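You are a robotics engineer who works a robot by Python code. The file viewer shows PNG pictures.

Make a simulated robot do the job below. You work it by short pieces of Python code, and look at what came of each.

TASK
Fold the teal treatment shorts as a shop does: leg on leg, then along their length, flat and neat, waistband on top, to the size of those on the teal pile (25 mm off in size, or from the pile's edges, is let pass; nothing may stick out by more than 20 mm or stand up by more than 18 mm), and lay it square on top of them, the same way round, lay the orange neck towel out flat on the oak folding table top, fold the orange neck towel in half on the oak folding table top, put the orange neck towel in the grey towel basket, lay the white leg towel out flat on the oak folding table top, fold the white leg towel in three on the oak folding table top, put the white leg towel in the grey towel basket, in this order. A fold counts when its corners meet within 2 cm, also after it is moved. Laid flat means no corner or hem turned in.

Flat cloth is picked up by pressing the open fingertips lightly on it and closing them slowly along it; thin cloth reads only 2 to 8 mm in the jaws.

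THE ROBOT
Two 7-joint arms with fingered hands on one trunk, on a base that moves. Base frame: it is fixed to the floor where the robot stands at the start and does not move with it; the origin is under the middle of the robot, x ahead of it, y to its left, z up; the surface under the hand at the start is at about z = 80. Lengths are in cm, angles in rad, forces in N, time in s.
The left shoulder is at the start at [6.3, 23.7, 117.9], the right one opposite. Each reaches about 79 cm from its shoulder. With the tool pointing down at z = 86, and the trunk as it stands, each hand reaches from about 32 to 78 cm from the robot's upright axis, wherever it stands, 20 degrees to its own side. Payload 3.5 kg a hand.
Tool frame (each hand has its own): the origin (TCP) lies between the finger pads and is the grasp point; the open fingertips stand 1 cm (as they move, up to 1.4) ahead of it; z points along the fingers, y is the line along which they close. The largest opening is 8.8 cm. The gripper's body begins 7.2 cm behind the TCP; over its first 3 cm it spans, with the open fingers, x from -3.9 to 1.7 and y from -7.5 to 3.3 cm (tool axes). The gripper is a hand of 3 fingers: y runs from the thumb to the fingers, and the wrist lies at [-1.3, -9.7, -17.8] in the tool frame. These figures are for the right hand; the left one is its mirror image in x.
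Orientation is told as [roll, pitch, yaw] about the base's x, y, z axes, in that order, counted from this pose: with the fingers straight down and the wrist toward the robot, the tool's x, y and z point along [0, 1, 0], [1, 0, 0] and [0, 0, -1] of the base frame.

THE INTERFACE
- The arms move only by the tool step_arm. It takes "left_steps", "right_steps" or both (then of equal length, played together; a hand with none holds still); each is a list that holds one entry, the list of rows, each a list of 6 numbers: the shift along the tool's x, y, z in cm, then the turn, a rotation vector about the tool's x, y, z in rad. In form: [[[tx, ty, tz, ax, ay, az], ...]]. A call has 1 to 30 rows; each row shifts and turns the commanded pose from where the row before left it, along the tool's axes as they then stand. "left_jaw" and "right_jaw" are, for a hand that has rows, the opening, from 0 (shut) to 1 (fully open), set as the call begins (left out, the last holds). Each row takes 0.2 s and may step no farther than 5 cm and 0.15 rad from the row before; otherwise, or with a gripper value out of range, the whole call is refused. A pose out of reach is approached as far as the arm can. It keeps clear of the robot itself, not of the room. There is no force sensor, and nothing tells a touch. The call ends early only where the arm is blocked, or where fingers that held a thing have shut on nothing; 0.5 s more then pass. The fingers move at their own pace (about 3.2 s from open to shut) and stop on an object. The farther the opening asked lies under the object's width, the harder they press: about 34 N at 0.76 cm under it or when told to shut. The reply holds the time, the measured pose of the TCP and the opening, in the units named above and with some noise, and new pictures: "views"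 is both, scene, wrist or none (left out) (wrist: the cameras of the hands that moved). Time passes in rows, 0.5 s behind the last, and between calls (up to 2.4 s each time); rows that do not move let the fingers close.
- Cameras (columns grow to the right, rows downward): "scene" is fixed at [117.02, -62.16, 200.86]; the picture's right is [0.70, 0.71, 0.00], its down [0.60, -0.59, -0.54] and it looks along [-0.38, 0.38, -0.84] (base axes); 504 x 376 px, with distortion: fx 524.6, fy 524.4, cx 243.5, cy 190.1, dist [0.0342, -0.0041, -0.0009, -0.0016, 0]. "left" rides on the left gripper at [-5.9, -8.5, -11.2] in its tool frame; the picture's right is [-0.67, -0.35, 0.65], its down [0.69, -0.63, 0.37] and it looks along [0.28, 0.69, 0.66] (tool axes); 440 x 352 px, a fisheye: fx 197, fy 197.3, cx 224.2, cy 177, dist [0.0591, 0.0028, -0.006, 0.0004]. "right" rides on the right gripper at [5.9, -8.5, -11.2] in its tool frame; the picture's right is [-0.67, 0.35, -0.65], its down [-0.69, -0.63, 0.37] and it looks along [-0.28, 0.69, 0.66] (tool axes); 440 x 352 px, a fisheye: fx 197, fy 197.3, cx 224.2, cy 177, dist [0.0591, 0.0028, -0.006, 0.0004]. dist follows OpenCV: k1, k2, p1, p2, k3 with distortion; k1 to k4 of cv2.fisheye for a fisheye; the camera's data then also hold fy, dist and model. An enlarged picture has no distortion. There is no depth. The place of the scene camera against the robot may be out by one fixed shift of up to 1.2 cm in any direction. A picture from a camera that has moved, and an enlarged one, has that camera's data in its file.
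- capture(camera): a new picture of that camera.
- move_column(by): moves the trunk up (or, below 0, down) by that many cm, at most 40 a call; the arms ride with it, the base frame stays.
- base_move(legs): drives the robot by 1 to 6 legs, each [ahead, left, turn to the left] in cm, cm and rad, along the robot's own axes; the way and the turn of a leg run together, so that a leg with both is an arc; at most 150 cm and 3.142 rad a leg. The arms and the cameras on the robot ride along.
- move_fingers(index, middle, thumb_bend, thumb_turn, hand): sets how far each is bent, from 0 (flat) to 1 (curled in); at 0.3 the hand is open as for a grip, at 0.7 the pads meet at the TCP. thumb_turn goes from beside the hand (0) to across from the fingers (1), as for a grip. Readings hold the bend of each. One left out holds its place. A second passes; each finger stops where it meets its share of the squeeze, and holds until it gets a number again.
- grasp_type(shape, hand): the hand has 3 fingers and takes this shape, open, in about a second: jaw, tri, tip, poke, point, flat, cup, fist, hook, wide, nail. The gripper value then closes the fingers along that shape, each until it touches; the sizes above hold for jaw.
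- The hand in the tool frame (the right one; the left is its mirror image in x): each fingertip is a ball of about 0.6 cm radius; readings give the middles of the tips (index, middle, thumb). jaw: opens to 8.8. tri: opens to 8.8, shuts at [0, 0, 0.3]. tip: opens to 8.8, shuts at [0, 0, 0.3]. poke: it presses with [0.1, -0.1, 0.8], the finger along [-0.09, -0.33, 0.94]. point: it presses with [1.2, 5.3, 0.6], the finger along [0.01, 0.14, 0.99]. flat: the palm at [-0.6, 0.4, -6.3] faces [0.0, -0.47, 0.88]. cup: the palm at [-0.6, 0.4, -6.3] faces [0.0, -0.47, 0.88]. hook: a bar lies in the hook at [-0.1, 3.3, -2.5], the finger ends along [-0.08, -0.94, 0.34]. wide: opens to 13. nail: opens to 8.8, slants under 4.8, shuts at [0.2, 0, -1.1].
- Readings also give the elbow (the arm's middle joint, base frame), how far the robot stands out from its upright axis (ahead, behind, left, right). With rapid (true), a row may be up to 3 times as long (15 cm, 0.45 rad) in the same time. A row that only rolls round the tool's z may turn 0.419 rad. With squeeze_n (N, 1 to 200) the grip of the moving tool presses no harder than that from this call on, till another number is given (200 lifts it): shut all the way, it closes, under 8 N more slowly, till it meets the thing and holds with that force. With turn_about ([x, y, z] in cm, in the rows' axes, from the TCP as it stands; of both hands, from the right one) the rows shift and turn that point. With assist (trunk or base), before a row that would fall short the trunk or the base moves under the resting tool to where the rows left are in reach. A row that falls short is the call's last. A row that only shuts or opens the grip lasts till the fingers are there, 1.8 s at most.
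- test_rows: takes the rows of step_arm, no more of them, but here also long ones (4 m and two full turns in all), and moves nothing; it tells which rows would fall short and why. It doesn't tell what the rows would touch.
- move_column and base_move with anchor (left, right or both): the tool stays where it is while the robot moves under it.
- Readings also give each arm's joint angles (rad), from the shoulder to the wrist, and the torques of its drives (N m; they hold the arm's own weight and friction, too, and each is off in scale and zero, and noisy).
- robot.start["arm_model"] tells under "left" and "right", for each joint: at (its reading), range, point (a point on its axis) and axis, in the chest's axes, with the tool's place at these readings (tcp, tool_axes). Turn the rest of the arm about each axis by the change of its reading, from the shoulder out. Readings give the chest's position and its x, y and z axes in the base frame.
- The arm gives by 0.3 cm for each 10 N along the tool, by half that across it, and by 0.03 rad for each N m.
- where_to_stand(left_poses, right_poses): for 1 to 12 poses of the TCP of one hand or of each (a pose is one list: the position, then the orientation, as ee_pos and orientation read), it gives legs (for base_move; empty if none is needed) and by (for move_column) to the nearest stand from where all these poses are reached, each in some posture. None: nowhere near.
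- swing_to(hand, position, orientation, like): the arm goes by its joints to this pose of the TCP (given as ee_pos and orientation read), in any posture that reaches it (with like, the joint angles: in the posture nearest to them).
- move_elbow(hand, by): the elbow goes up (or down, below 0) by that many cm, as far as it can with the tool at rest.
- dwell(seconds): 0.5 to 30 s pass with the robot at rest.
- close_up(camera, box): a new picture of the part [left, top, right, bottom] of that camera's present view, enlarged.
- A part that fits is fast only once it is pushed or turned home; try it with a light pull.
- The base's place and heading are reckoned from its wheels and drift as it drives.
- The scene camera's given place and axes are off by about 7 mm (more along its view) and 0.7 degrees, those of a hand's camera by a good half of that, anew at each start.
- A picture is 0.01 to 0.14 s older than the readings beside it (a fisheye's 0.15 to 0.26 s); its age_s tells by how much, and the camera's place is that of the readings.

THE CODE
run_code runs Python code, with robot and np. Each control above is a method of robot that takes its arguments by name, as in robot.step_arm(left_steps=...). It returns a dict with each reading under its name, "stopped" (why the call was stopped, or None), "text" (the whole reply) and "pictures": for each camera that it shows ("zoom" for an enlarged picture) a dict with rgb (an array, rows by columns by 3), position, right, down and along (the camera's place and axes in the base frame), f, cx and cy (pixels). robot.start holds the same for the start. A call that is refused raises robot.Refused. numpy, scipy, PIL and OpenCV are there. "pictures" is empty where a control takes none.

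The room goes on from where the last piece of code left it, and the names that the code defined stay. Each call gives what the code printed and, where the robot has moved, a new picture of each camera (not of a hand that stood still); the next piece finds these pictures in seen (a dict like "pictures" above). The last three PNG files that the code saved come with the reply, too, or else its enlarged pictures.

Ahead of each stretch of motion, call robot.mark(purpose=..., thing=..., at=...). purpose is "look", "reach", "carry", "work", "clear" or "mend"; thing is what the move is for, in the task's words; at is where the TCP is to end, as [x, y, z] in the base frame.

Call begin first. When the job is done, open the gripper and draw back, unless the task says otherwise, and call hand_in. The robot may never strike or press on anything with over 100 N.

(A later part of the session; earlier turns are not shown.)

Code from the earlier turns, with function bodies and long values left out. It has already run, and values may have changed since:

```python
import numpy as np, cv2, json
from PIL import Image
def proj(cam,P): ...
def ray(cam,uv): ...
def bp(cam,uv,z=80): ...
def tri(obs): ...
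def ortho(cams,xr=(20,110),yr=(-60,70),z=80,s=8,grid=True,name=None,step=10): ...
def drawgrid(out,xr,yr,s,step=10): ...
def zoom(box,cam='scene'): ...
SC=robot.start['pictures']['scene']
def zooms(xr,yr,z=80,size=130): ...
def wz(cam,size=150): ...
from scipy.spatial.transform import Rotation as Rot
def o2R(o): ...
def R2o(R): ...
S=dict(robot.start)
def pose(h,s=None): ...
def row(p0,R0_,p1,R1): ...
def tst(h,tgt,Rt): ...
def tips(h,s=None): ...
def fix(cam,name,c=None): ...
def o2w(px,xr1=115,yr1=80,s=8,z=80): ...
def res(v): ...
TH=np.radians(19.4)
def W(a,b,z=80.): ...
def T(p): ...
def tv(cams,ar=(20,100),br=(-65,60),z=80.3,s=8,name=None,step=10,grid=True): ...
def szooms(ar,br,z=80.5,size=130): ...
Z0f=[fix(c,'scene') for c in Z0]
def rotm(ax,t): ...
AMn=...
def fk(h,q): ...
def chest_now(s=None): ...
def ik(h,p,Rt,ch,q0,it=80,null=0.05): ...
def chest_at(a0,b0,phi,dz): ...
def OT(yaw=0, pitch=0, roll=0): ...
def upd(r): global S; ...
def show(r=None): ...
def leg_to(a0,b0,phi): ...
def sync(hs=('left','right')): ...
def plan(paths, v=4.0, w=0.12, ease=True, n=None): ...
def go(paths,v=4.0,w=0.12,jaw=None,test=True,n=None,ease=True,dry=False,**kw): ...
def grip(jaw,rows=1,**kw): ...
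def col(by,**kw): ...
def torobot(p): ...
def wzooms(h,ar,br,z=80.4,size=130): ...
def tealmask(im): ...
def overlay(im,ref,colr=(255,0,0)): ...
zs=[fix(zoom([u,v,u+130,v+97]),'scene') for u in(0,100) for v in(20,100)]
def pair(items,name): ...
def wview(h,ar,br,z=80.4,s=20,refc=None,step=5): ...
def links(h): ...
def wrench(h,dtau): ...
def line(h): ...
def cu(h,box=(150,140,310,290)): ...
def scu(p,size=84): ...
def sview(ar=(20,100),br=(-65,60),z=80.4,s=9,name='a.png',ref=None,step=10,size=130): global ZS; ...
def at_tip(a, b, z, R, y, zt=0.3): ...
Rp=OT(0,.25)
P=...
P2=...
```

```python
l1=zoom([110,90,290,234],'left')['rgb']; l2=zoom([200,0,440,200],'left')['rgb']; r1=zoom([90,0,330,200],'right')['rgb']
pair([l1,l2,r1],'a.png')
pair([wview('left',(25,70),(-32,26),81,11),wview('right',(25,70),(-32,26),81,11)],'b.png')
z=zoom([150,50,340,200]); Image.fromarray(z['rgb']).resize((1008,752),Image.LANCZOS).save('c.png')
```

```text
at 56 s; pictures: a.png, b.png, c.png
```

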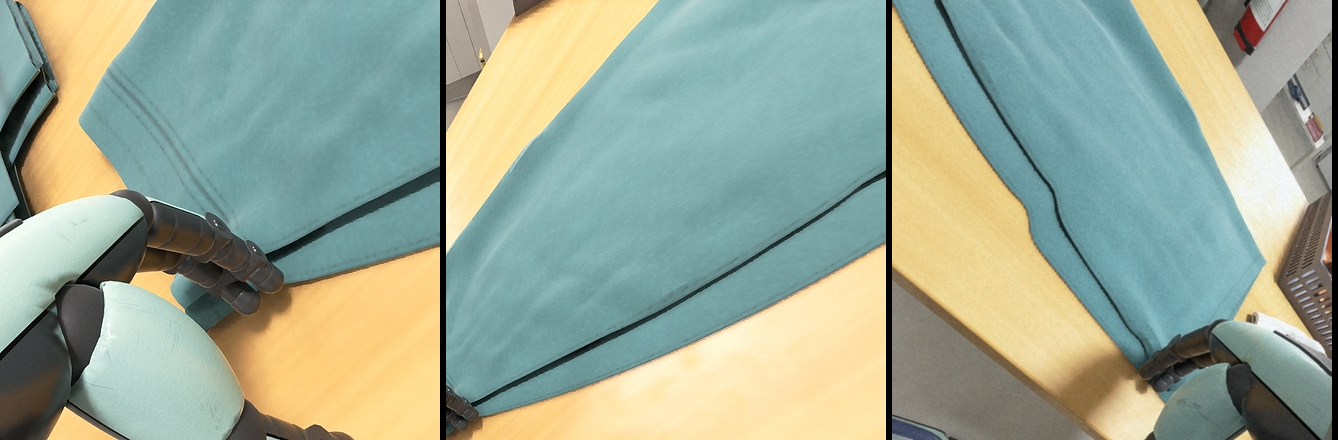

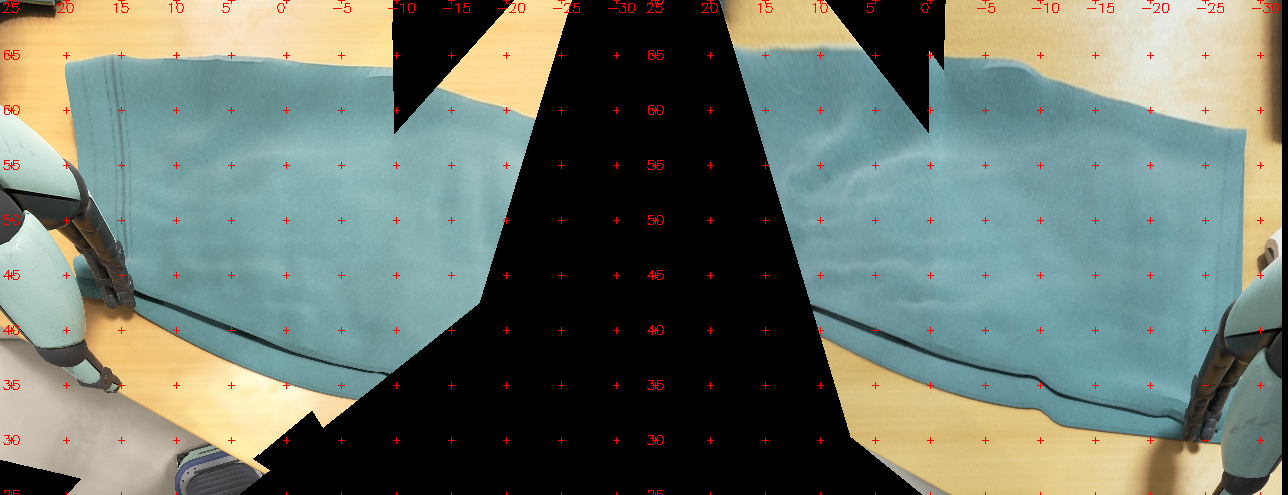

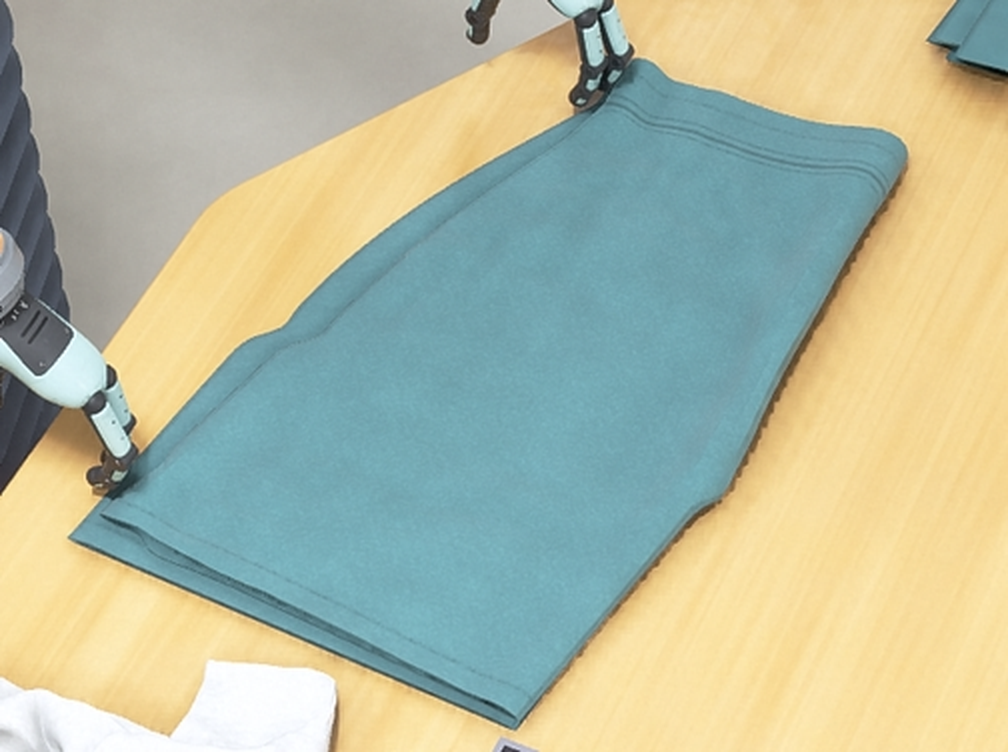

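```python
robot.mark(purpose='work',thing='teal treatment shorts',at=W(35,-17,83).tolist())
P={'left':[at_tip(41.5,13,84,Rp,3.7),at_tip(43,3.5,84,Rp,3.7),at_tip(42.5,2,81.3,Rp,3.7)],
   'right':[at_tip(30.5,-23.5,84,Rp,3.7),at_tip(37,-17.5,84,Rp,3.7),at_tip(37,-17,81.3,Rp,3.7)]}
go(P,v=2.2); print(line('left')); print(line('right'))
go({'left':[at_tip(40,2,81.25,Rp,3.7)],'right':[at_tip(35,-18,81.25,Rp,3.7)]},v=.7); print(line('left')); print(line('right'))
_=sview((20,72),(-40,35),81,14,ref=Z0f,step=5)
```

```text
l z 82.56 dz 0.05 a 38.98 b 1.91 tq [12.0, -0.69, 3.62, 4.85, -0.24, -0.01, 0.11] tipz [81.37 81.39 83.33]
r z 82.52 dz 0.01 a 33.52 b -17.11 tq [6.2, 3.16, 2.28, 5.07, -0.1, 0.14, -0.01] tipz [81.34 81.24 83.24]
l z 82.51 dz 0.05 a 36.44 b 1.97 tq [11.92, -1.85, 3.8, 4.18, -0.14, -0.04, 0.1] tipz [81.33 81.35 83.27]
r z 82.48 dz 0.02 a 31.51 b -18.01 tq [6.14, 2.15, 2.32, 4.41, -0.03, -0.02, 0.02] tipz [81.31 81.2  83.19]
at 60 s; pictures: scene, right, left, a.png
```

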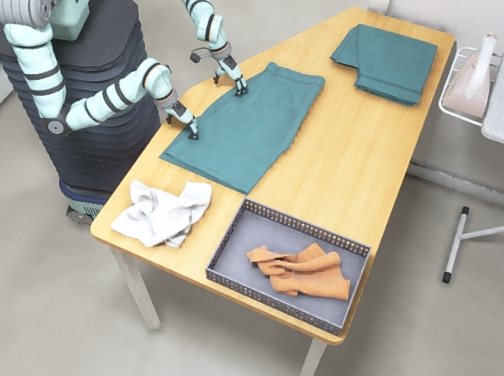

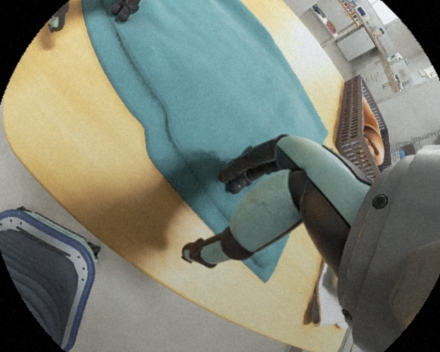

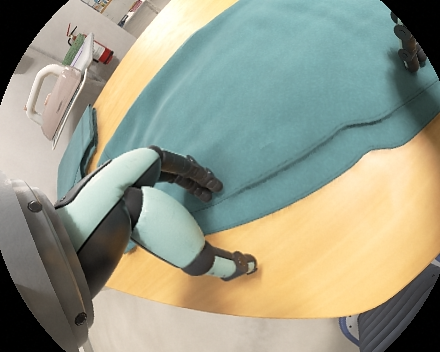

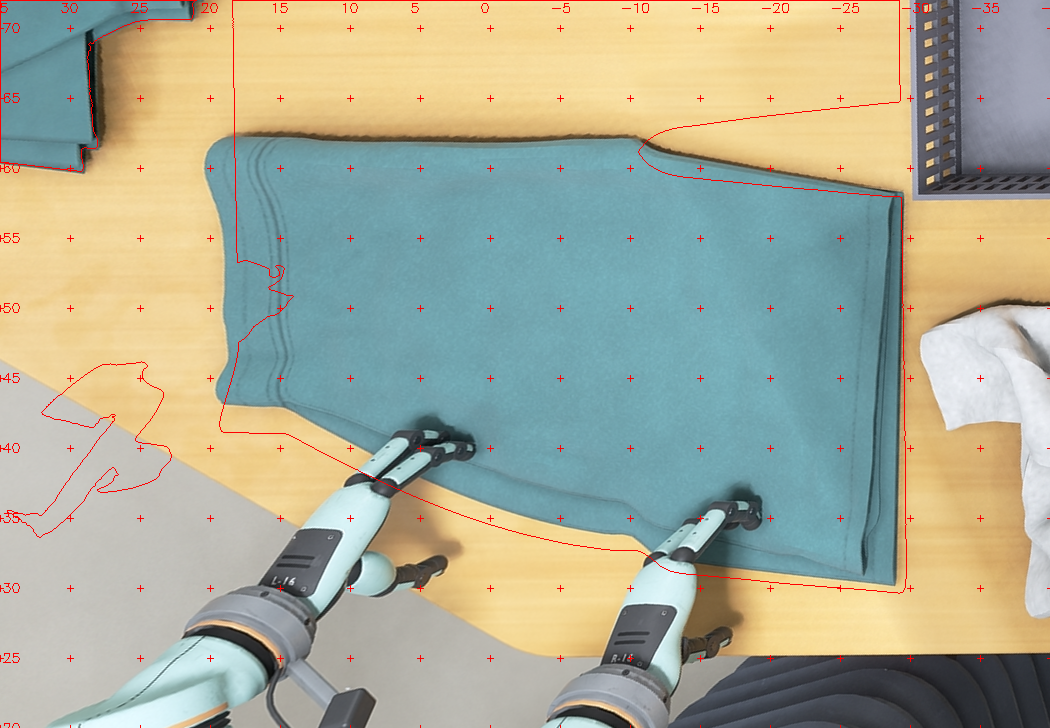

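```python
go({'left':[at_tip(40,2,80.95,Rp,3.7),at_tip(38.3,2,80.95,Rp,3.7)],'right':[at_tip(35,-18,80.98,Rp,3.7),at_tip(33.5,-18.8,80.98,Rp,3.7)]},v=.5); print(line('left')); print(line('right'))
_=sview((20,72),(-40,35),81,14,ref=Z0f,step=5)
```

```text
l z 82.24 dz 0.08 a 34.69 b 1.95 tq [11.36, -1.76, 3.63, 4.36, -0.24, -0.03, 0.08] tipz [81.05 81.08 83.  ]
r z 82.21 dz 0.02 a 30.01 b -18.80 tq [3.52, 3.12, 1.56, 4.02, 0.06, 0.02, 0.0] tipz [81.   80.94 82.92]
at 62 s; pictures: scene, right, left, a.png
```

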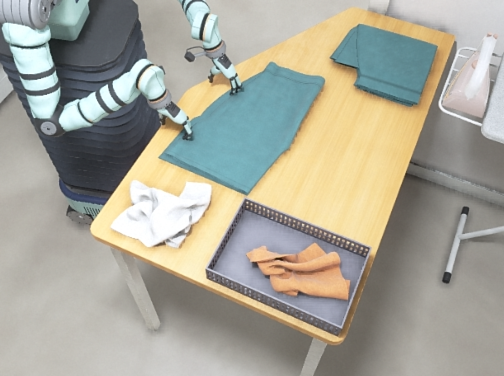

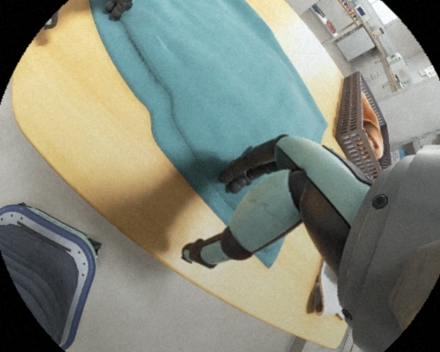

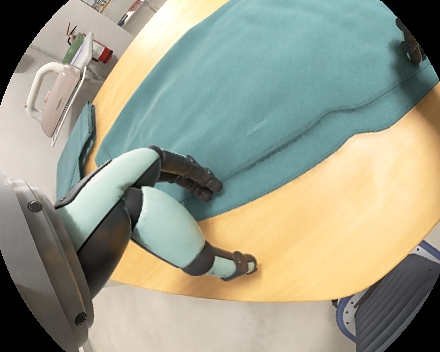

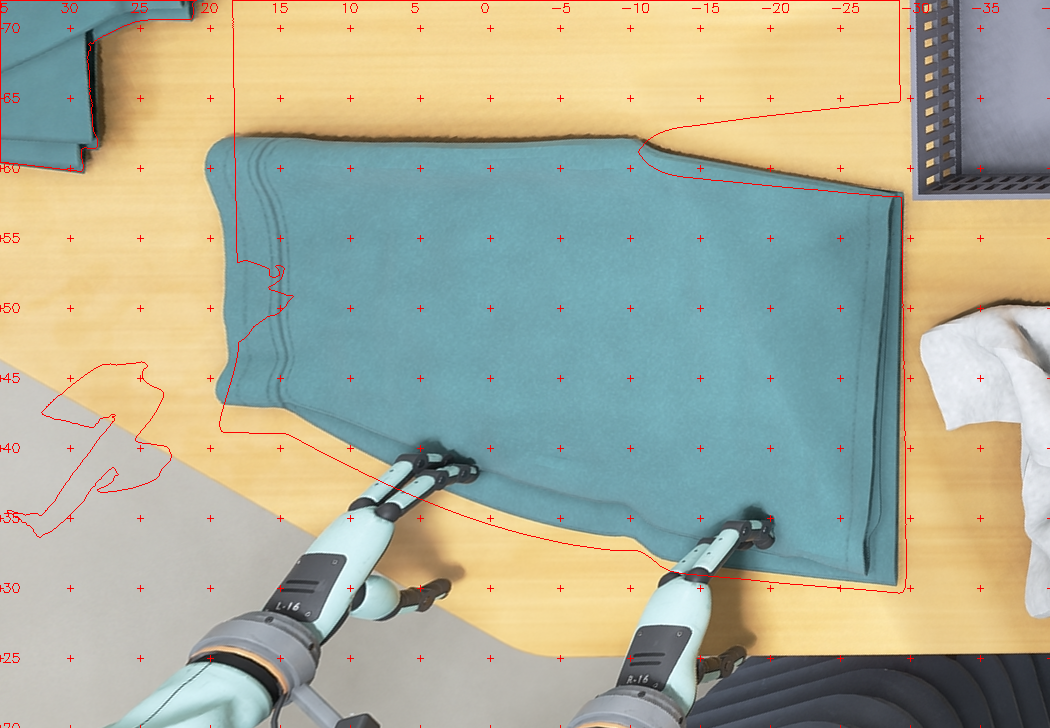

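```python
CT=np.array([[-24.9,14.0,88.6,.54],[-21,10.5,93.35,.457],[-13,6.0,103.18,.299],[-4,1.9,113.1,.164],[0,.6,117.29,.1155],[3,-.4,120.38,.085],[20.5,-3,137.5,0.]])
def chest_at(a0,b0,phi,dz):
    f,zc,pit=[np.interp(dz,CT[:,0],CT[:,i]) for i in(1,2,3)]
    Rz=Rot.from_euler('z',TH+np.radians(phi)).as_matrix(); return W(a0,b0,0)+Rz@np.array([f,0,zc]),Rz@Rot.from_euler('y',pit).as_matrix()
H=np.pi/2
def chk(stand,seq,q=None):
    ch=chest_at(*stand); print('stand',stand)
    for h,L in seq.items():
        qq=np.array(S[h+'_joint angles']) if q is None else q[h]
        for p,R in L:
            qq,e,er,Pj=ik(h,p,R,ch,qq); rg=AMn[h]['rng']
            print(' ',h[0],T(p).round(),'err %.1f %.2f'%(e,er),'q',qq.round(2),'margin %.2f'%np.minimum(qq-rg[:,0],rg[:,1]-qq).min(),'elb',T(Pj[3]).round())
seq={'left':[(W(59,15,81),OT(-H)),(W(59,11,108),OT(-H)),(W(59,-14,83),OT(-H,.2)),(W(59,-24,83),OT(-H,-.25)),(W(58,5,81),OT(-H))],
     'right':[(W(46,15,81),OT(H)),(W(46,11,108),OT(H)),(W(46,-14,83),OT(H,-.3)),(W(46,-24,83),OT(H,.25)),(W(38,5,81),OT(H))]}
for st in[(0,0,-15,-8),(0,-3,-5,-8),(0,-3,-5,0)]: chk(st,seq)
scf=fix(SC,'scene'); print([T(bp(scf,p,0)).round() for p in[(47,55),(0,82),(115,55),(100,50),(330,0),(230,0)]])
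```

```text
stand (0, 0, -15, -8)
  l [59. 15. 81.] err 0.0 0.00 q [ 0.75  1.02 -0.35  1.51  2.11 -1.62 -0.49] margin 0.75 elb [35. 39. 96.]
  l [ 59.  11. 108.] err 0.0 0.00 q [ 1.42  1.21 -0.54  1.44  2.59 -1.99  0.02] margin 0.27 elb [ 41.  36. 111.]
  l [ 59. -14.  83.] err 0.0 0.00 q [ 1.38  0.41 -0.8   1.06  1.75 -1.6  -0.07] margin 0.81 elb [44. 15. 99.]
  l [ 59. -24.  83.] err 0.0 0.00 q [ 1.31  0.21 -0.58  0.88  1.67 -1.2  -0.47] margin 0.61 elb [41. 11. 96.]
  l [58.  5. 81.] err 0.0 0.00 q [ 0.89  0.87 -0.49  1.56  1.94 -1.54 -0.31] margin 0.92 elb [38. 34. 94.]
  r [46. 15. 81.] err 0.0 0.00 q [ 1.41 -0.18 -0.9   0.97  1.62 -1.39 -0.24] margin 0.22 elb [ 30. -17.  97.]
  r [ 46.  11. 108.] err 0.0 0.00 q [ 1.91  0.04 -0.68  1.07  2.14 -1.81  0.15] margin 0.44 elb [ 33. -20. 112.]
  r [ 46. -14.  83.] err 0.0 0.00 q [ 0.94  0.49 -0.5   1.54  2.12 -1.7  -0.5 ] margin 0.74 elb [ 22. -39.  90.]
  r [ 46. -24.  83.] err 0.0 0.00 q [ 1.19  0.76 -0.81  1.61  2.07 -1.82 -0.3 ] margin 0.79 elb [ 24. -45.  98.]
  r [38.  5. 81.] err 0.0 0.00 q [ 1.22  0.24 -1.04  1.71  1.63 -1.44  0.08] margin 0.65 elb [ 28. -31.  93.]
stand (0, -3, -5, -8)
  l [59. 15. 81.] err 0.0 0.00 q [ 0.97  0.82 -0.46  1.3   2.11 -1.74 -0.56] margin 0.76 elb [34. 35. 95.]
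  l [ 59.  11. 108.] err 0.0 0.00 q [ 1.58  0.96 -0.61  1.23  2.58 -2.09 -0.05] margin 0.29 elb [ 39.  33. 111.]
  l [ 59. -14.  83.] err 0.0 0.00 q [ 1.49  0.18 -0.79  0.79  1.75 -1.6  -0.26] margin 0.58 elb [ 40.  12. 101.]
  l [ 59. -24.  83.] err 0.0 0.00 q [ 1.48 -0.01 -0.53  0.52  1.75 -1.22 -0.72] margin 0.39 elb [ 38.   7. 100.]
  l [58.  5. 81.] err 0.0 0.00 q [ 1.04  0.66 -0.54  1.36  1.94 -1.66 -0.39] margin 0.92 elb [36. 30. 94.]
  r [46. 15. 81.] err 0.0 0.00 q [ 1.31 -0.06 -0.84  1.15  1.51 -1.44 -0.08] margin 0.35 elb [ 33. -19.  94.]
  r [ 46.  11. 108.] err 0.0 0.00 q [ 1.83  0.17 -0.67  1.24  2.09 -1.82  0.32] margin 0.58 elb [ 37. -21. 111.]
  r [ 46. -14.  83.] err 0.0 0.00 q [ 0.78  0.62 -0.4   1.75  2.05 -1.61 -0.41] margin 0.76 elb [ 24. -43.  88.]
  r [ 46. -24.  83.] err 0.0 0.00 q [ 1.04  0.95 -0.72  1.82  2.05 -1.76 -0.17] margin 0.70 elb [ 26. -48.  98.]
  r [38.  5. 81.] err 0.0 0.00 q [ 1.16  0.35 -1.    1.83  1.54 -1.45  0.24] margin 0.69 elb [ 32. -32.  92.]
stand (0, -3, -5, 0)
  l [59. 15. 81.] err 0.0 0.00 q [ 0.93  0.6  -0.5   0.86  1.97 -1.63 -0.91] margin 0.83 elb [ 32.  30. 102.]
  l [ 59.  11. 108.] err 0.0 0.00 q [ 1.31  0.8  -0.54  1.14  2.36 -2.01 -0.24] margin 0.50 elb [ 36.  32. 115.]
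  l [ 59. -14.  83.] err 1.9 0.04 q [ 1.36  0.04 -0.88  0.46  1.71 -1.31 -0.61] margin 0.42 elb [ 35.   9. 108.]
  l [ 59. -24.  83.] err 4.8 0.05 q [ 1.27 -0.03 -0.88  0.46  2.01 -0.94 -1.  ] margin 0.37 elb [ 33.   8. 105.]
  l [58.  5. 81.] err 0.0 0.00 q [ 1.02  0.54 -0.78  0.95  1.98 -1.39 -0.79] margin 0.88 elb [ 34.  27. 103.]
  r [46. 15. 81.] err 0.0 0.00 q [ 1.22 -0.19 -0.91  0.69  1.56 -1.16 -0.51] margin 0.21 elb [ 28. -16. 104.]
  r [ 46.  11. 108.] err 0.0 0.00 q [ 1.58  0.13 -0.78  1.19  1.96 -1.65  0.11] margin 0.53 elb [ 34. -22. 115.]
  r [ 46. -14.  83.] err 0.0 0.00 q [ 0.68  0.51 -0.51  1.42  2.01 -1.51 -0.75] margin 0.86 elb [ 21. -40.  96.]
  r [ 46. -24.  83.] err 0.0 0.00 q [ 0.86  0.75 -0.76  1.55  1.85 -1.67 -0.42] margin 0.97 elb [ 23. -45. 102.]
  r [38.  5. 81.] err 0.0 0.00 q [ 0.89  0.23 -1.    1.55  1.43 -1.33 -0.1 ] margin 0.63 elb [ 26. -30.  97.]
[array([-97.,  50.,   0.]), array([-107.,   23.,   -0.]), array([-65.,  66.,   0.]), array([-74.,  65.,   0.]), array([ 23., 159.,   0.]), array([-30., 134.,   0.])]
at 62 s; pictures: none, as the robot has not moved
```

```python
def future(p,R,stand):
    # pose now that becomes (p,R) after the base has gone to stand
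    x,y,hd=S['robot x, y, heading']; Rz=Rot.from_euler('z',hd-(TH+np.radians(stand[2]))).as_matrix()
    return (np.array([x,y,0])+Rz@(np.array(p)-W(stand[0],stand[1],0)),Rz@R)
def drive(a0,b0,phi,**kw):
    r=upd(robot.base_move(legs=[leg_to(a0,b0,phi)],**kw))
    if r['stopped']: print('STOPPED',r['stopped'])
    sync(); return r
robot.mark(purpose='reach',thing='teal treatment shorts',at=W(46,15,81).tolist())
st=(0,0,-15)
fl=future(W(59,13,101),OT(-H),st); fr=future(W(45,9,101),OT(H),st); print(T(fl[0]),T(fr[0]))
P={'left':[(W(35,4,87),OT(-.05,.2)),(W(35,22,98),OT(-.6)),fl],'right':[(W(30,-17,87),OT(.05,.2)),(W(28,0,98),OT(1.3)),fr]}
go(P,v=4.2,w=.135,dry=True)
```

```text
[ 33.39358267  35.95387654 101.        ] [ 23.39136032  25.37297166 101.        ]
TEST 21 every row is in reach
left fingertips at the last pose, as now bent (base frame): [[22.0, 42.1, 100.6], [22.9, 43.2, 100.6], [16.6, 47.3, 100.7]]
right fingertips at the last pose, as now bent (base frame): [[10.6, 33.6, 100.8], [11.4, 34.7, 100.8], [16.5, 29.3, 100.9]]
at 62 s; pictures: scene
```

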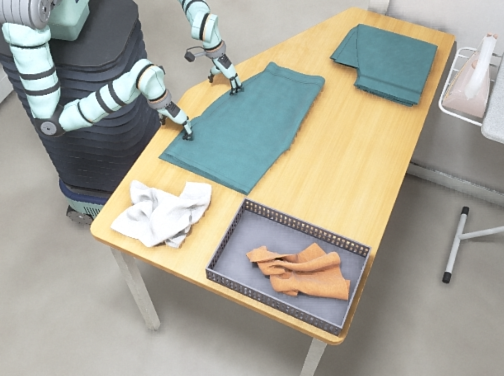

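```python
go(P,v=4.2,w=.135,jaw={'left':.6,'right':.6},test=False)
drive(*st); col(-9); show()
_=sview((20,72),(-40,35),81,14,ref=Z0f,step=5)
```

```text
left T [58.64 13.61 92.01] rpy [ 0.009 -0.007 -1.564] w 5.21 q [0.92, 1.14, -0.47, 1.59, 2.26, -1.62, -0.34] elb [ 37.  40. 104.]
right T [44.88  9.47 92.19] rpy [-0.003  0.003  1.576] w 5.24 q [1.47, 0.09, -0.91, 1.35, 1.84, -1.53, 0.01] elb [ 32. -24. 103.]
t 71.4 base [ 0.2 -0.4] -14.4 chest [3.04, 0.6, 111.14] pitch 0.188 travel [-18.9, 26.5] stopped None
at 71 s; pictures: scene, right, left, a.png
```

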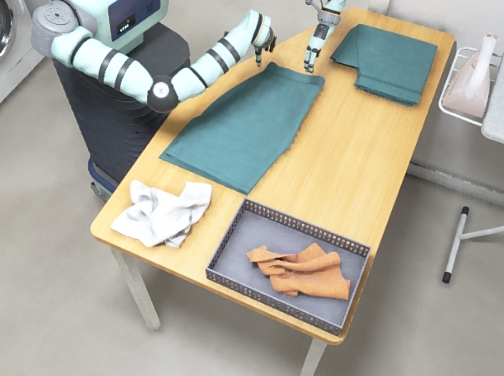

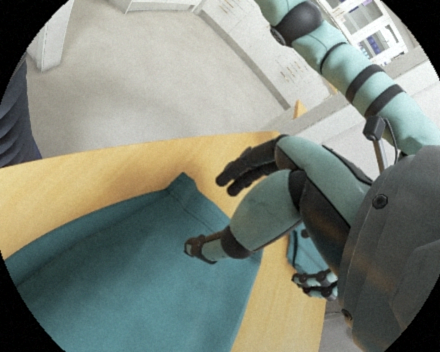

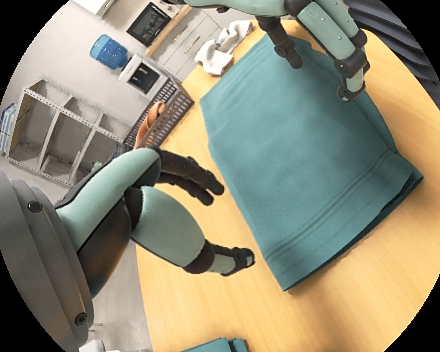

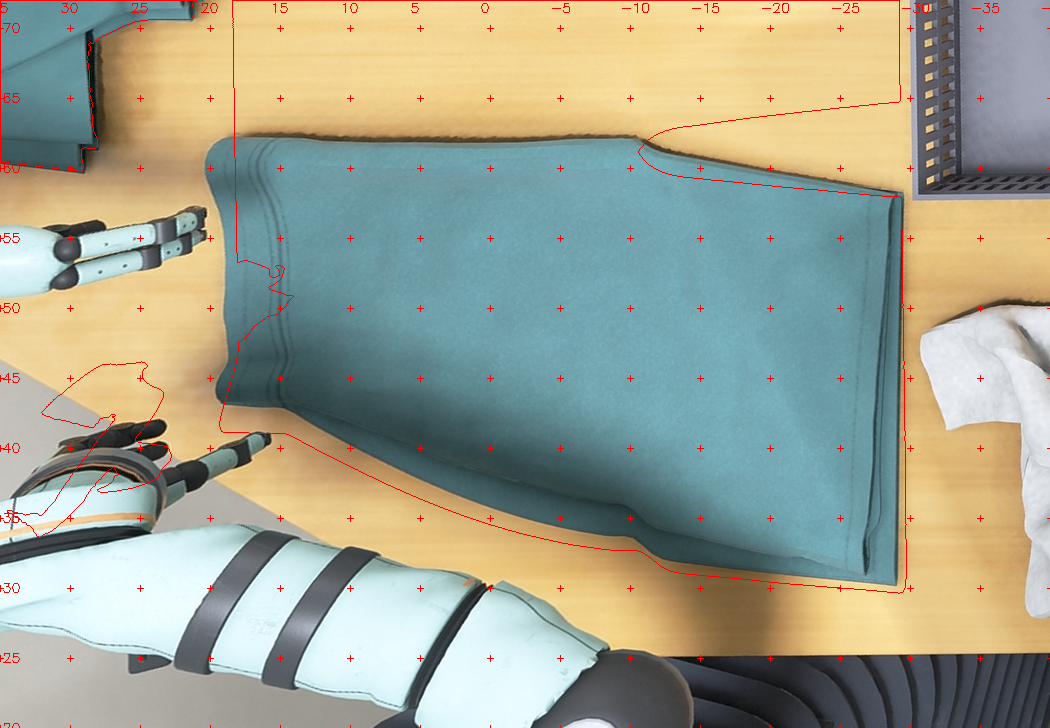

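```python
ZS1=ZS
l1=zoom([350,130,440,230],'left')['rgb']; l2=zoom([250,170,410,310],'left')['rgb']; r1=zoom([140,150,230,230],'right')['rgb']
pair([l1,l2,r1],'a.png')
pair([wview('left',(36,68),(0,28),80.6,20,ZS1),wview('right',(36,68),(0,28),80.6,20,ZS1)],'b.png')
```

```text
at 71 s; pictures: a.png, b.png
```

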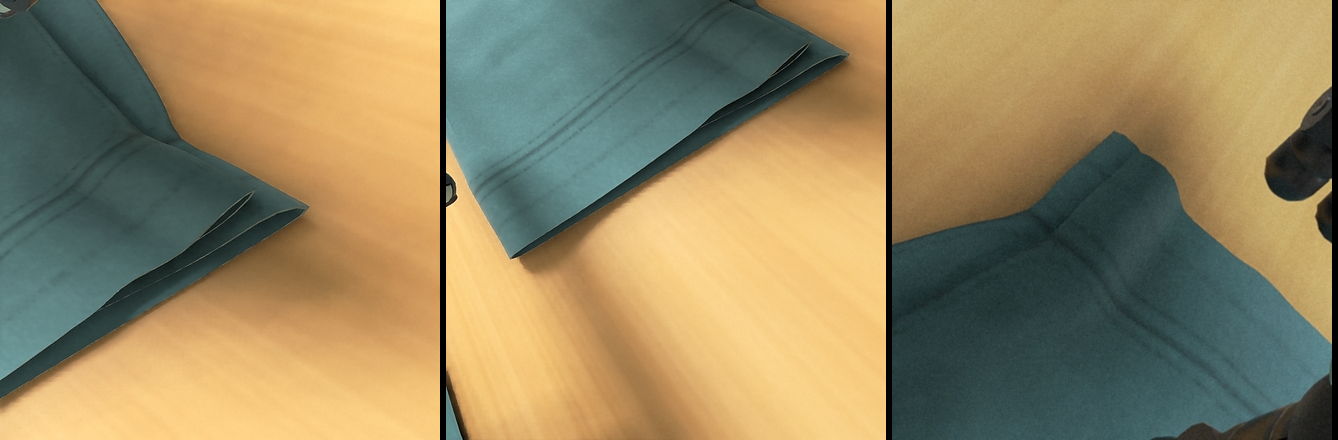

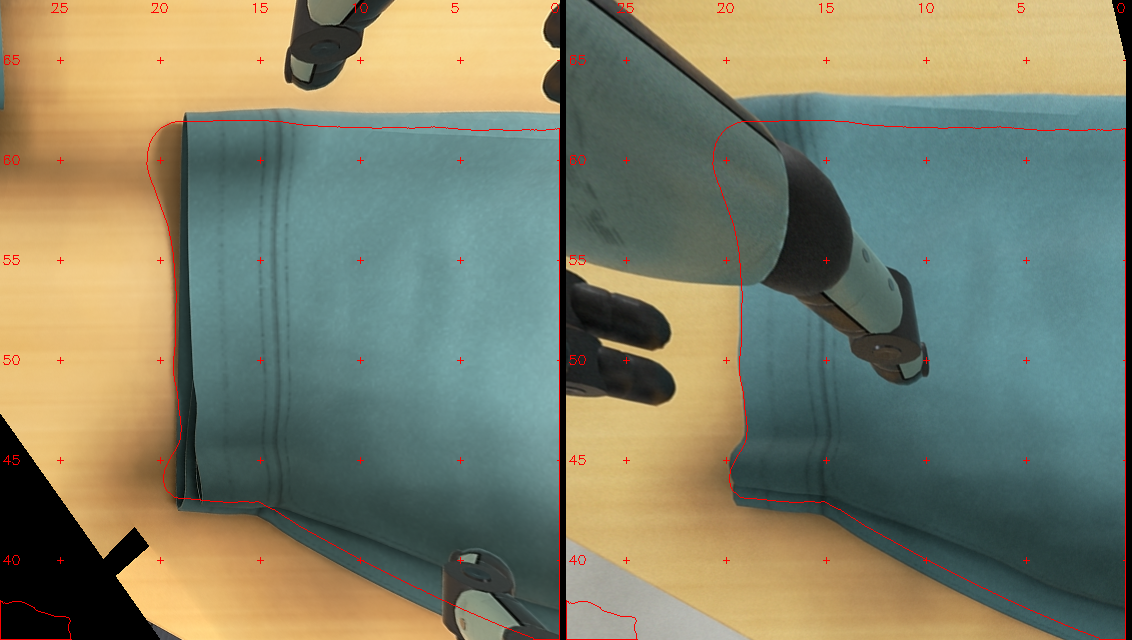

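```python
sync()
go({'left':[(W(59,14.7,85),OT(-H)),(W(59,14.7,82.3),OT(-H))],'right':[(W(45.1,14.7,85),OT(H)),(W(45.1,14.7,82.3),OT(H))]},v=2.2)
go({'left':[(W(59,14.7,81.0),OT(-H))],'right':[(W(45.1,14.7,81.0),OT(H))]},v=.6,test=False); print(line('left')); print(line('right'))
before=[cu('left'),cu('right')]
pair(before,'a.png'); show()
```

```text
l z 81.26 dz 0.26 a 59.07 b 14.58 tq [7.95, 6.53, 2.35, 1.75, -0.37, -0.65, 0.07] tipz [80.9  80.98 80.94]
r z 81.34 dz 0.34 a 45.11 b 14.73 tq [9.22, 1.95, 1.45, -0.62, -0.37, -0.7, -0.05] tipz [81.04 81.02 81.12]
left T [59.07 14.58 81.26] rpy [-0.004 -0.002 -1.573] w 5.21 q [0.77, 1.0, -0.47, 1.45, 2.1, -1.52, -0.57] elb [35. 39. 98.]
right T [45.11 14.73 81.34] rpy [ 0.004 -0.011  1.569] w 5.24 q [1.56, -0.04, -1.33, 1.02, 1.94, -1.01, -0.33] elb [ 31. -19. 104.]
t 75.0 base [ 0.2 -0.4] -14.4 chest [2.92, 0.52, 111.12] pitch 0.187 travel [-18.9, 26.5] stopped None
at 75 s; pictures: scene, right, left, a.png
```

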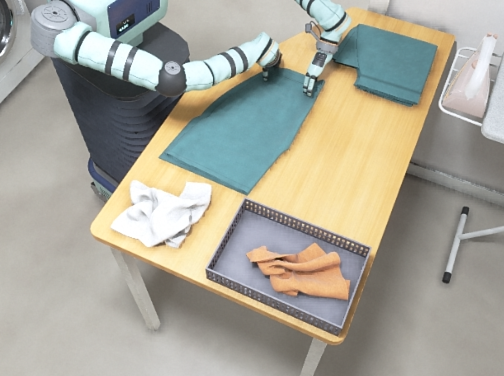

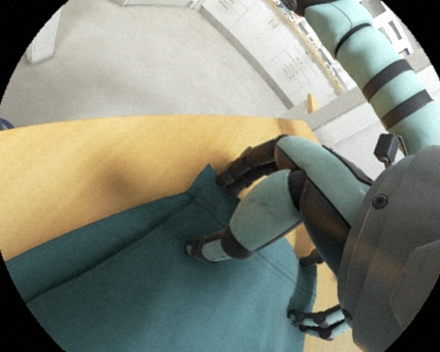

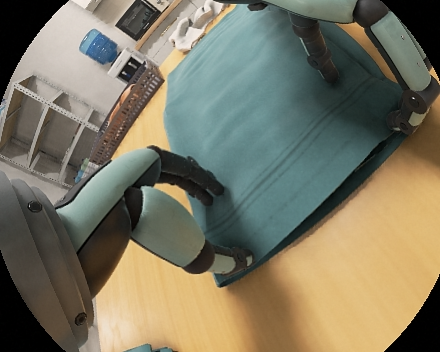

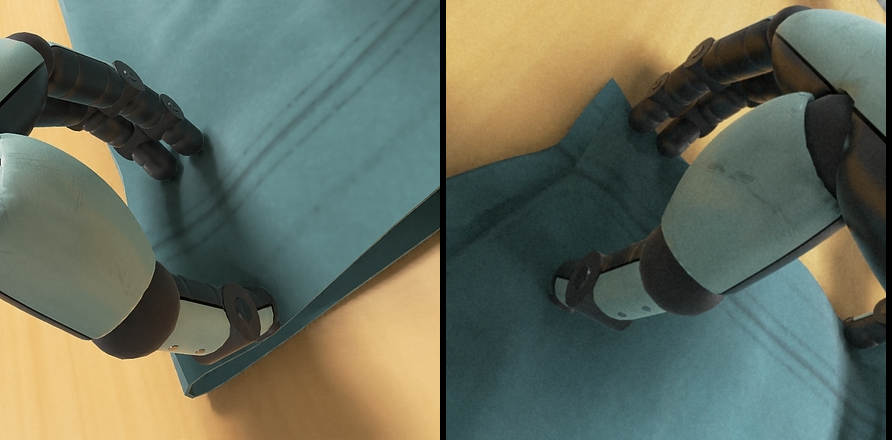

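```python
go({'left':[(W(59,14.7,81.08),OT(-H))],'right':[(W(45.1,14.7,81.12),OT(H))]},test=False,jaw={'left':0,'right':0},n=11,ease=False)
print(line('left')); print(line('right')); print(S['left_fingertips'],S['right_fingertips'],S['left_grip_width'],S['right_grip_width'])
A=[cu('left'),cu('right')]
robot.mark(purpose='work',thing='teal treatment shorts',at=W(45,-12,83).tolist())
go({'left':[(W(59,14,90),OT(-H))],'right':[(W(45.1,14,90),OT(H))]},v=1.8); show()
pair(A+[cu('left',(150,120,400,330))],'a.png')
pair([scu(W(52,12,88),110)['rgb']],'b.png')
```

```text
l z 81.43 dz 0.35 a 59.01 b 14.56 tq [7.53, 8.59, 3.07, 0.74, -1.06, -0.61, -0.06] tipz [81.01 81.26 81.17]
r z 81.55 dz 0.43 a 45.18 b 14.74 tq [8.69, 1.86, 0.42, 0.43, -0.21, -0.89, -0.05] tipz [81.31 81.27 81.36]
[[-0.56, 0.91, 0.42], [0.68, 0.91, 0.17], [-0.13, -0.9, 0.26]] [[0.51, 0.31, 0.24], [-0.51, 0.66, 0.28], [-0.03, -1.21, 0.18]] 0.61 0.3
left T [59.1  13.89 89.94] rpy [-0.009  0.004 -1.573] w 0.53 q [0.91, 1.12, -0.48, 1.54, 2.25, -1.63, -0.38] elb [ 37.  39. 103.]
right T [45.1  13.93 89.87] rpy [ 0.005 -0.002  1.567] w 0.0 q [1.83, 0.1, -1.44, 1.18, 2.2, -0.96, -0.25] elb [ 33. -21. 112.]
t 82.3 base [ 0.2 -0.4] -14.4 chest [3.14, 0.64, 111.06] pitch 0.19 travel [-18.9, 26.5] stopped None
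at 82 s; pictures: scene, right, left, a.png, b.png
```

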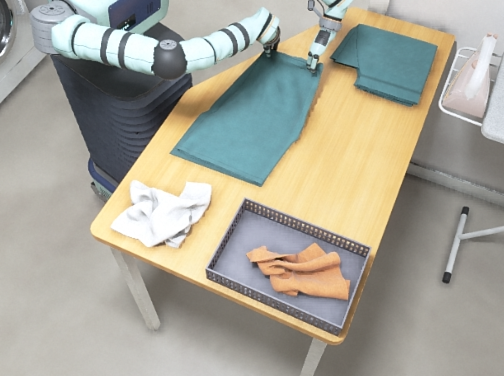

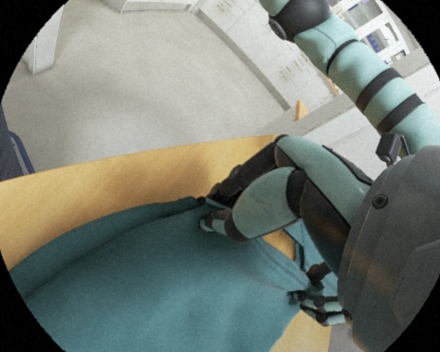

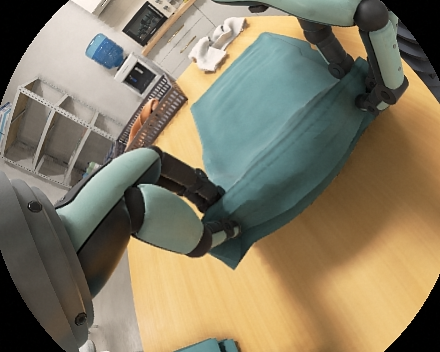

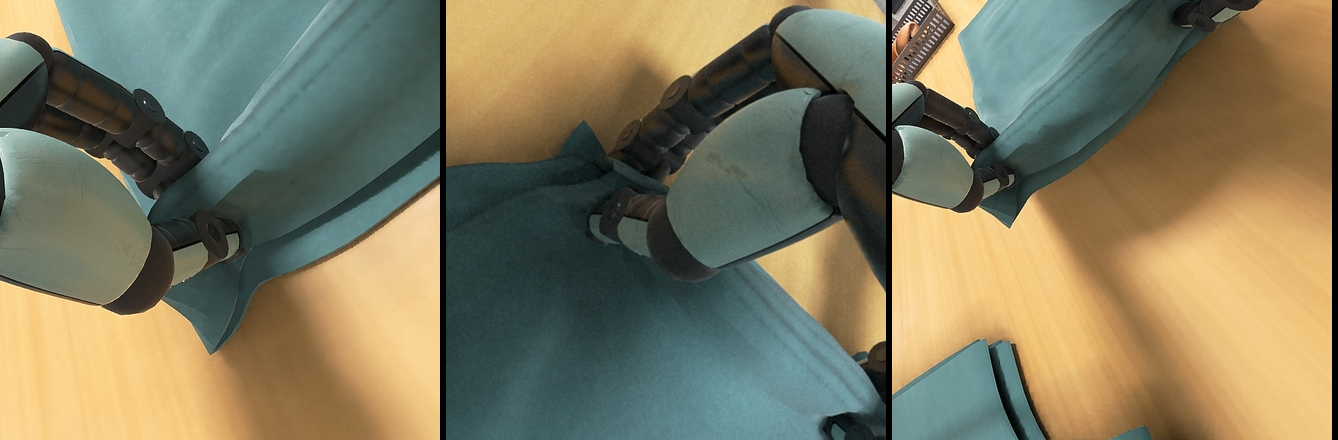

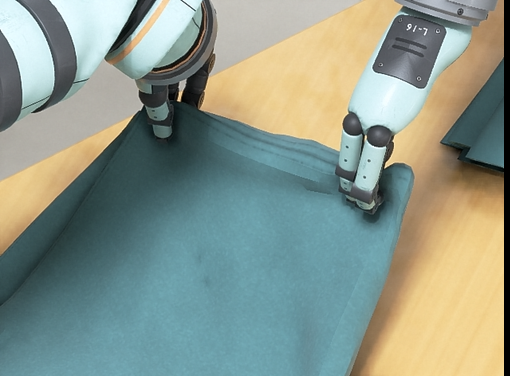

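```python
go({'left':[(W(59,12,107),OT(-H))],'right':[(W(45.1,12,107),OT(H))]},v=2.5); show()
_=sview((20,72),(-40,35),80.6,14,step=5)
z=zoom([130,0,370,200]); Image.fromarray(z['rgb']).resize((1008,752),Image.LANCZOS).save('b.png')
```

```text
left T [ 59.19  11.88 106.98] rpy [-0.009  0.004 -1.573] w 0.53 q [1.34, 1.2, -0.58, 1.46, 2.55, -1.9, -0.07] elb [ 40.  37. 112.]
right T [ 45.18  11.86 106.86] rpy [ 0.005 -0.002  1.567] w 0.0 q [2.08, 0.24, -1.25, 1.18, 2.47, -1.27, -0.12] elb [ 32. -23. 121.]
t 84.5 base [ 0.2 -0.4] -14.4 chest [3.16, 0.62, 111.02] pitch 0.19 travel [-18.9, 26.5] stopped None
at 85 s; pictures: scene, right, left, a.png, b.png
```

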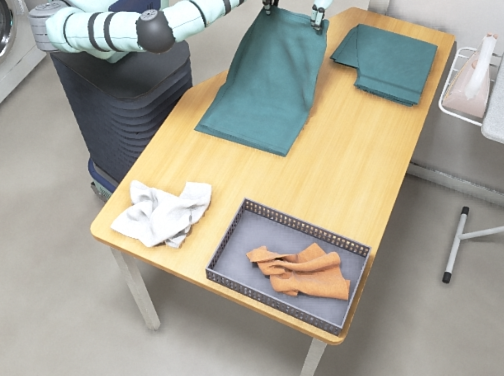

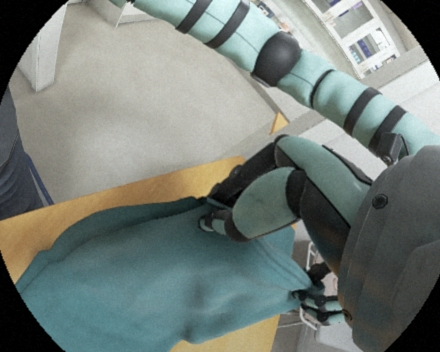

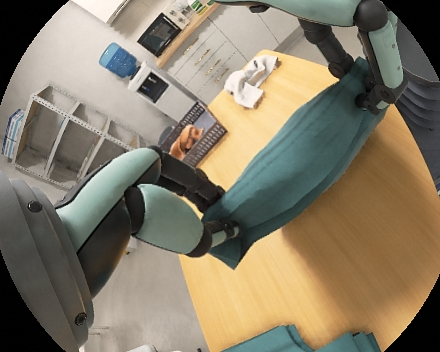

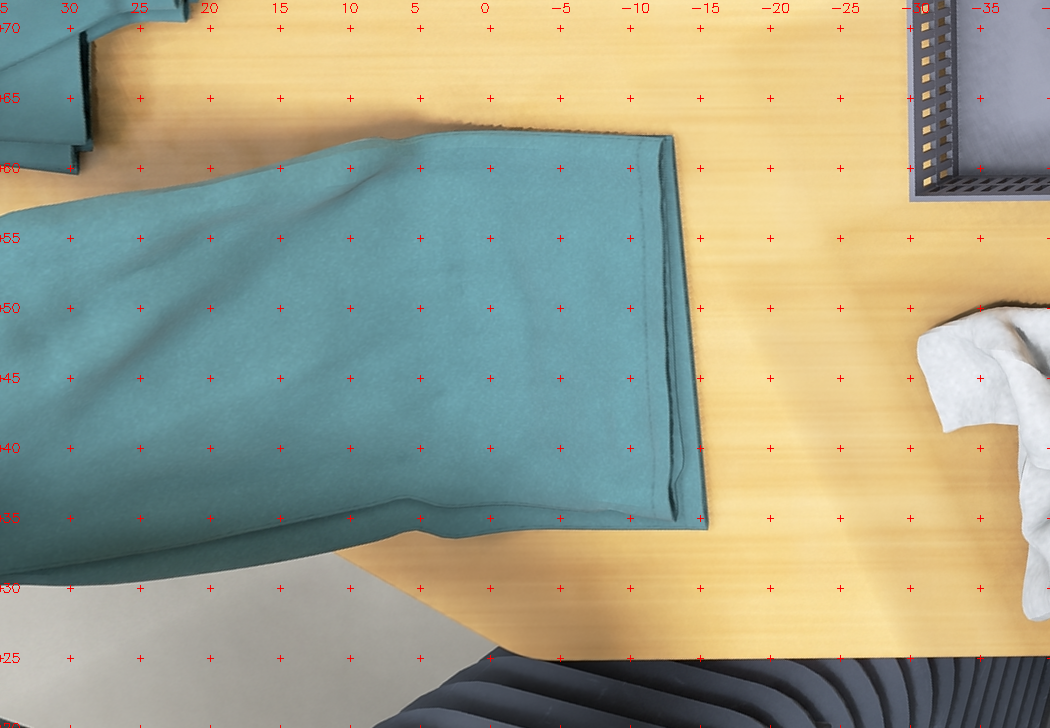

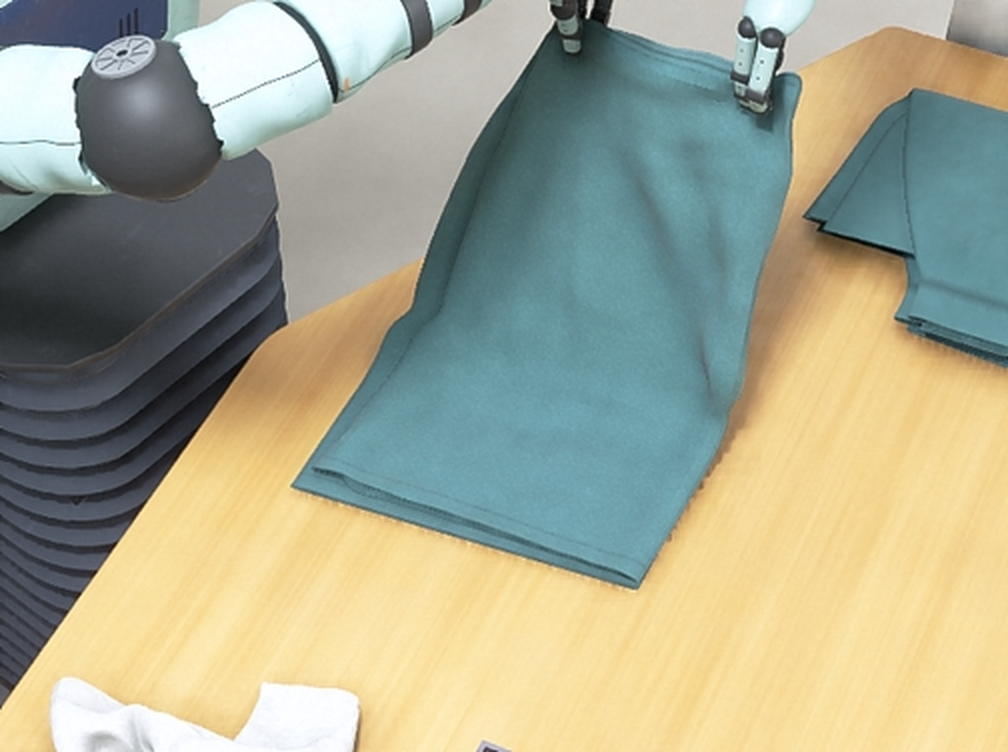

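```python
P={'left':[(W(59.2,0,119),OT(-H,.15)),(W(59.3,-9,127),OT(-H,.25))],'right':[(W(45.1,0,119),OT(H,-.15)),(W(44.9,-9,127),OT(H,-.25))]}
go(P,v=3); show()
z=zoom([100,0,340,200]); Image.fromarray(z['rgb']).resize((1008,752),Image.LANCZOS).save('b.png')
def vview(cams,b0,ar,zr,s=12,name=None):
    Hh=int((zr[1]-zr[0])*s); Wd=int((ar[1]-ar[0])*s)
    cs=[]
    for c in cams:
        d=dict(c); f=lambda v:np.array([T(v)[2],-T(v)[0],T(v)[1]])
        for k in('position','right','down','along'): d[k]=f(c[k])
        cs.append(d)
    return ortho(cs,zr,(-ar[1],-ar[0]),b0,s,True,name,5)
zs=[fix(zoom([u,v,u+130,v+97]),'scene') for u in(120,220) for v in(0,80,)]
_=vview(zs,-9,(25,70),(75,125),14,'a.png')
```

```text
TEST 12 left hand would fall short: row 10, 11, 12 (row 10: the arm is stretched; short by 1.0 cm and 0.0 rad; the last pose is in reach with the trunk moved by 25.0 cm; with assist the robot looks for a place from which the rows are in reach)
left fingertips at the last pose, as now bent (base frame): [[59.0, 10.1, 126.2], [60.2, 10.6, 126.4], [58.9, 11.8, 126.9]]
right fingertips at the last pose, as now bent (base frame): [[44.7, 6.6, 126.6], [46.0, 7.2, 126.7], [45.8, 5.4, 126.3]]
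Traceback (most recent call last):
  File "code40", line 3, in <module>
    go(P,v=3); show()
    ~~^^^^^^^
  File "code13", line 29, in go
    if 'fall short' in t: raise Exception('short')
                          ^^^^^^^^^^^^^^^^^^^^^^^^
Exception: short
at 85 s; pictures: scene
```

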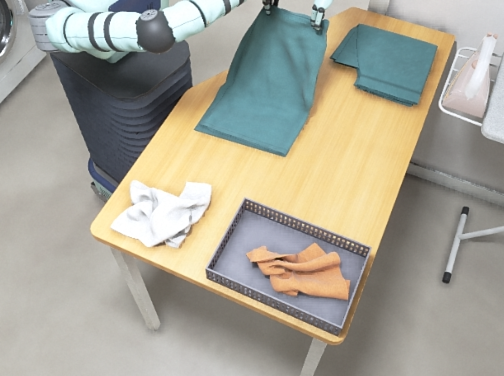

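```python
P={'left':[(W(59.2,2,119),OT(-H)),(W(59.2,-5,126),OT(-H,-.1))],'right':[(W(45.1,2,119),OT(H)),(W(44.8,-5,126),OT(H,.1))]}
go(P,v=3); show()
z=zoom([100,0,340,200]); Image.fromarray(z['rgb']).resize((1008,752),Image.LANCZOS).save('b.png')
def vview(cams,b0,ar,zr,s=12,name=None):
    cs=[]
    for c in cams:
        d=dict(c); f=lambda v:np.array([T(v)[2],-T(v)[0],T(v)[1]])
        for k in('position','right','down','along'): d[k]=f(c[k])
        cs.append(d)
    return ortho(cs,zr,(-ar[1],-ar[0]),b0,s,True,name,5)
zs=[fix(zoom([u,v,u+130,v+97]),'scene') for u in(120,220) for v in(0,80,)]
_=vview(zs,-5,(25,70),(75,125),14,'a.png')
```

```text
left T [ 59.35  -5.36 126.02] rpy [-0.005 -0.092 -1.571] w 0.49 q [2.04, 0.73, -0.76, 0.76, 2.59, -2.09, 0.12] elb [ 42.  19. 125.]
right T [ 44.89  -5.33 125.88] rpy [-0.002  0.094  1.569] w 0.0 q [2.19, 0.5, -0.85, 0.99, 2.84, -2.17, 0.22] elb [ 29. -29. 128.]
t 87.5 base [ 0.2 -0.4] -14.4 chest [3.22, 0.43, 111.01] pitch 0.191 travel [-18.9, 26.5] stopped None
at 88 s; pictures: scene, right, left, b.png, a.png
```

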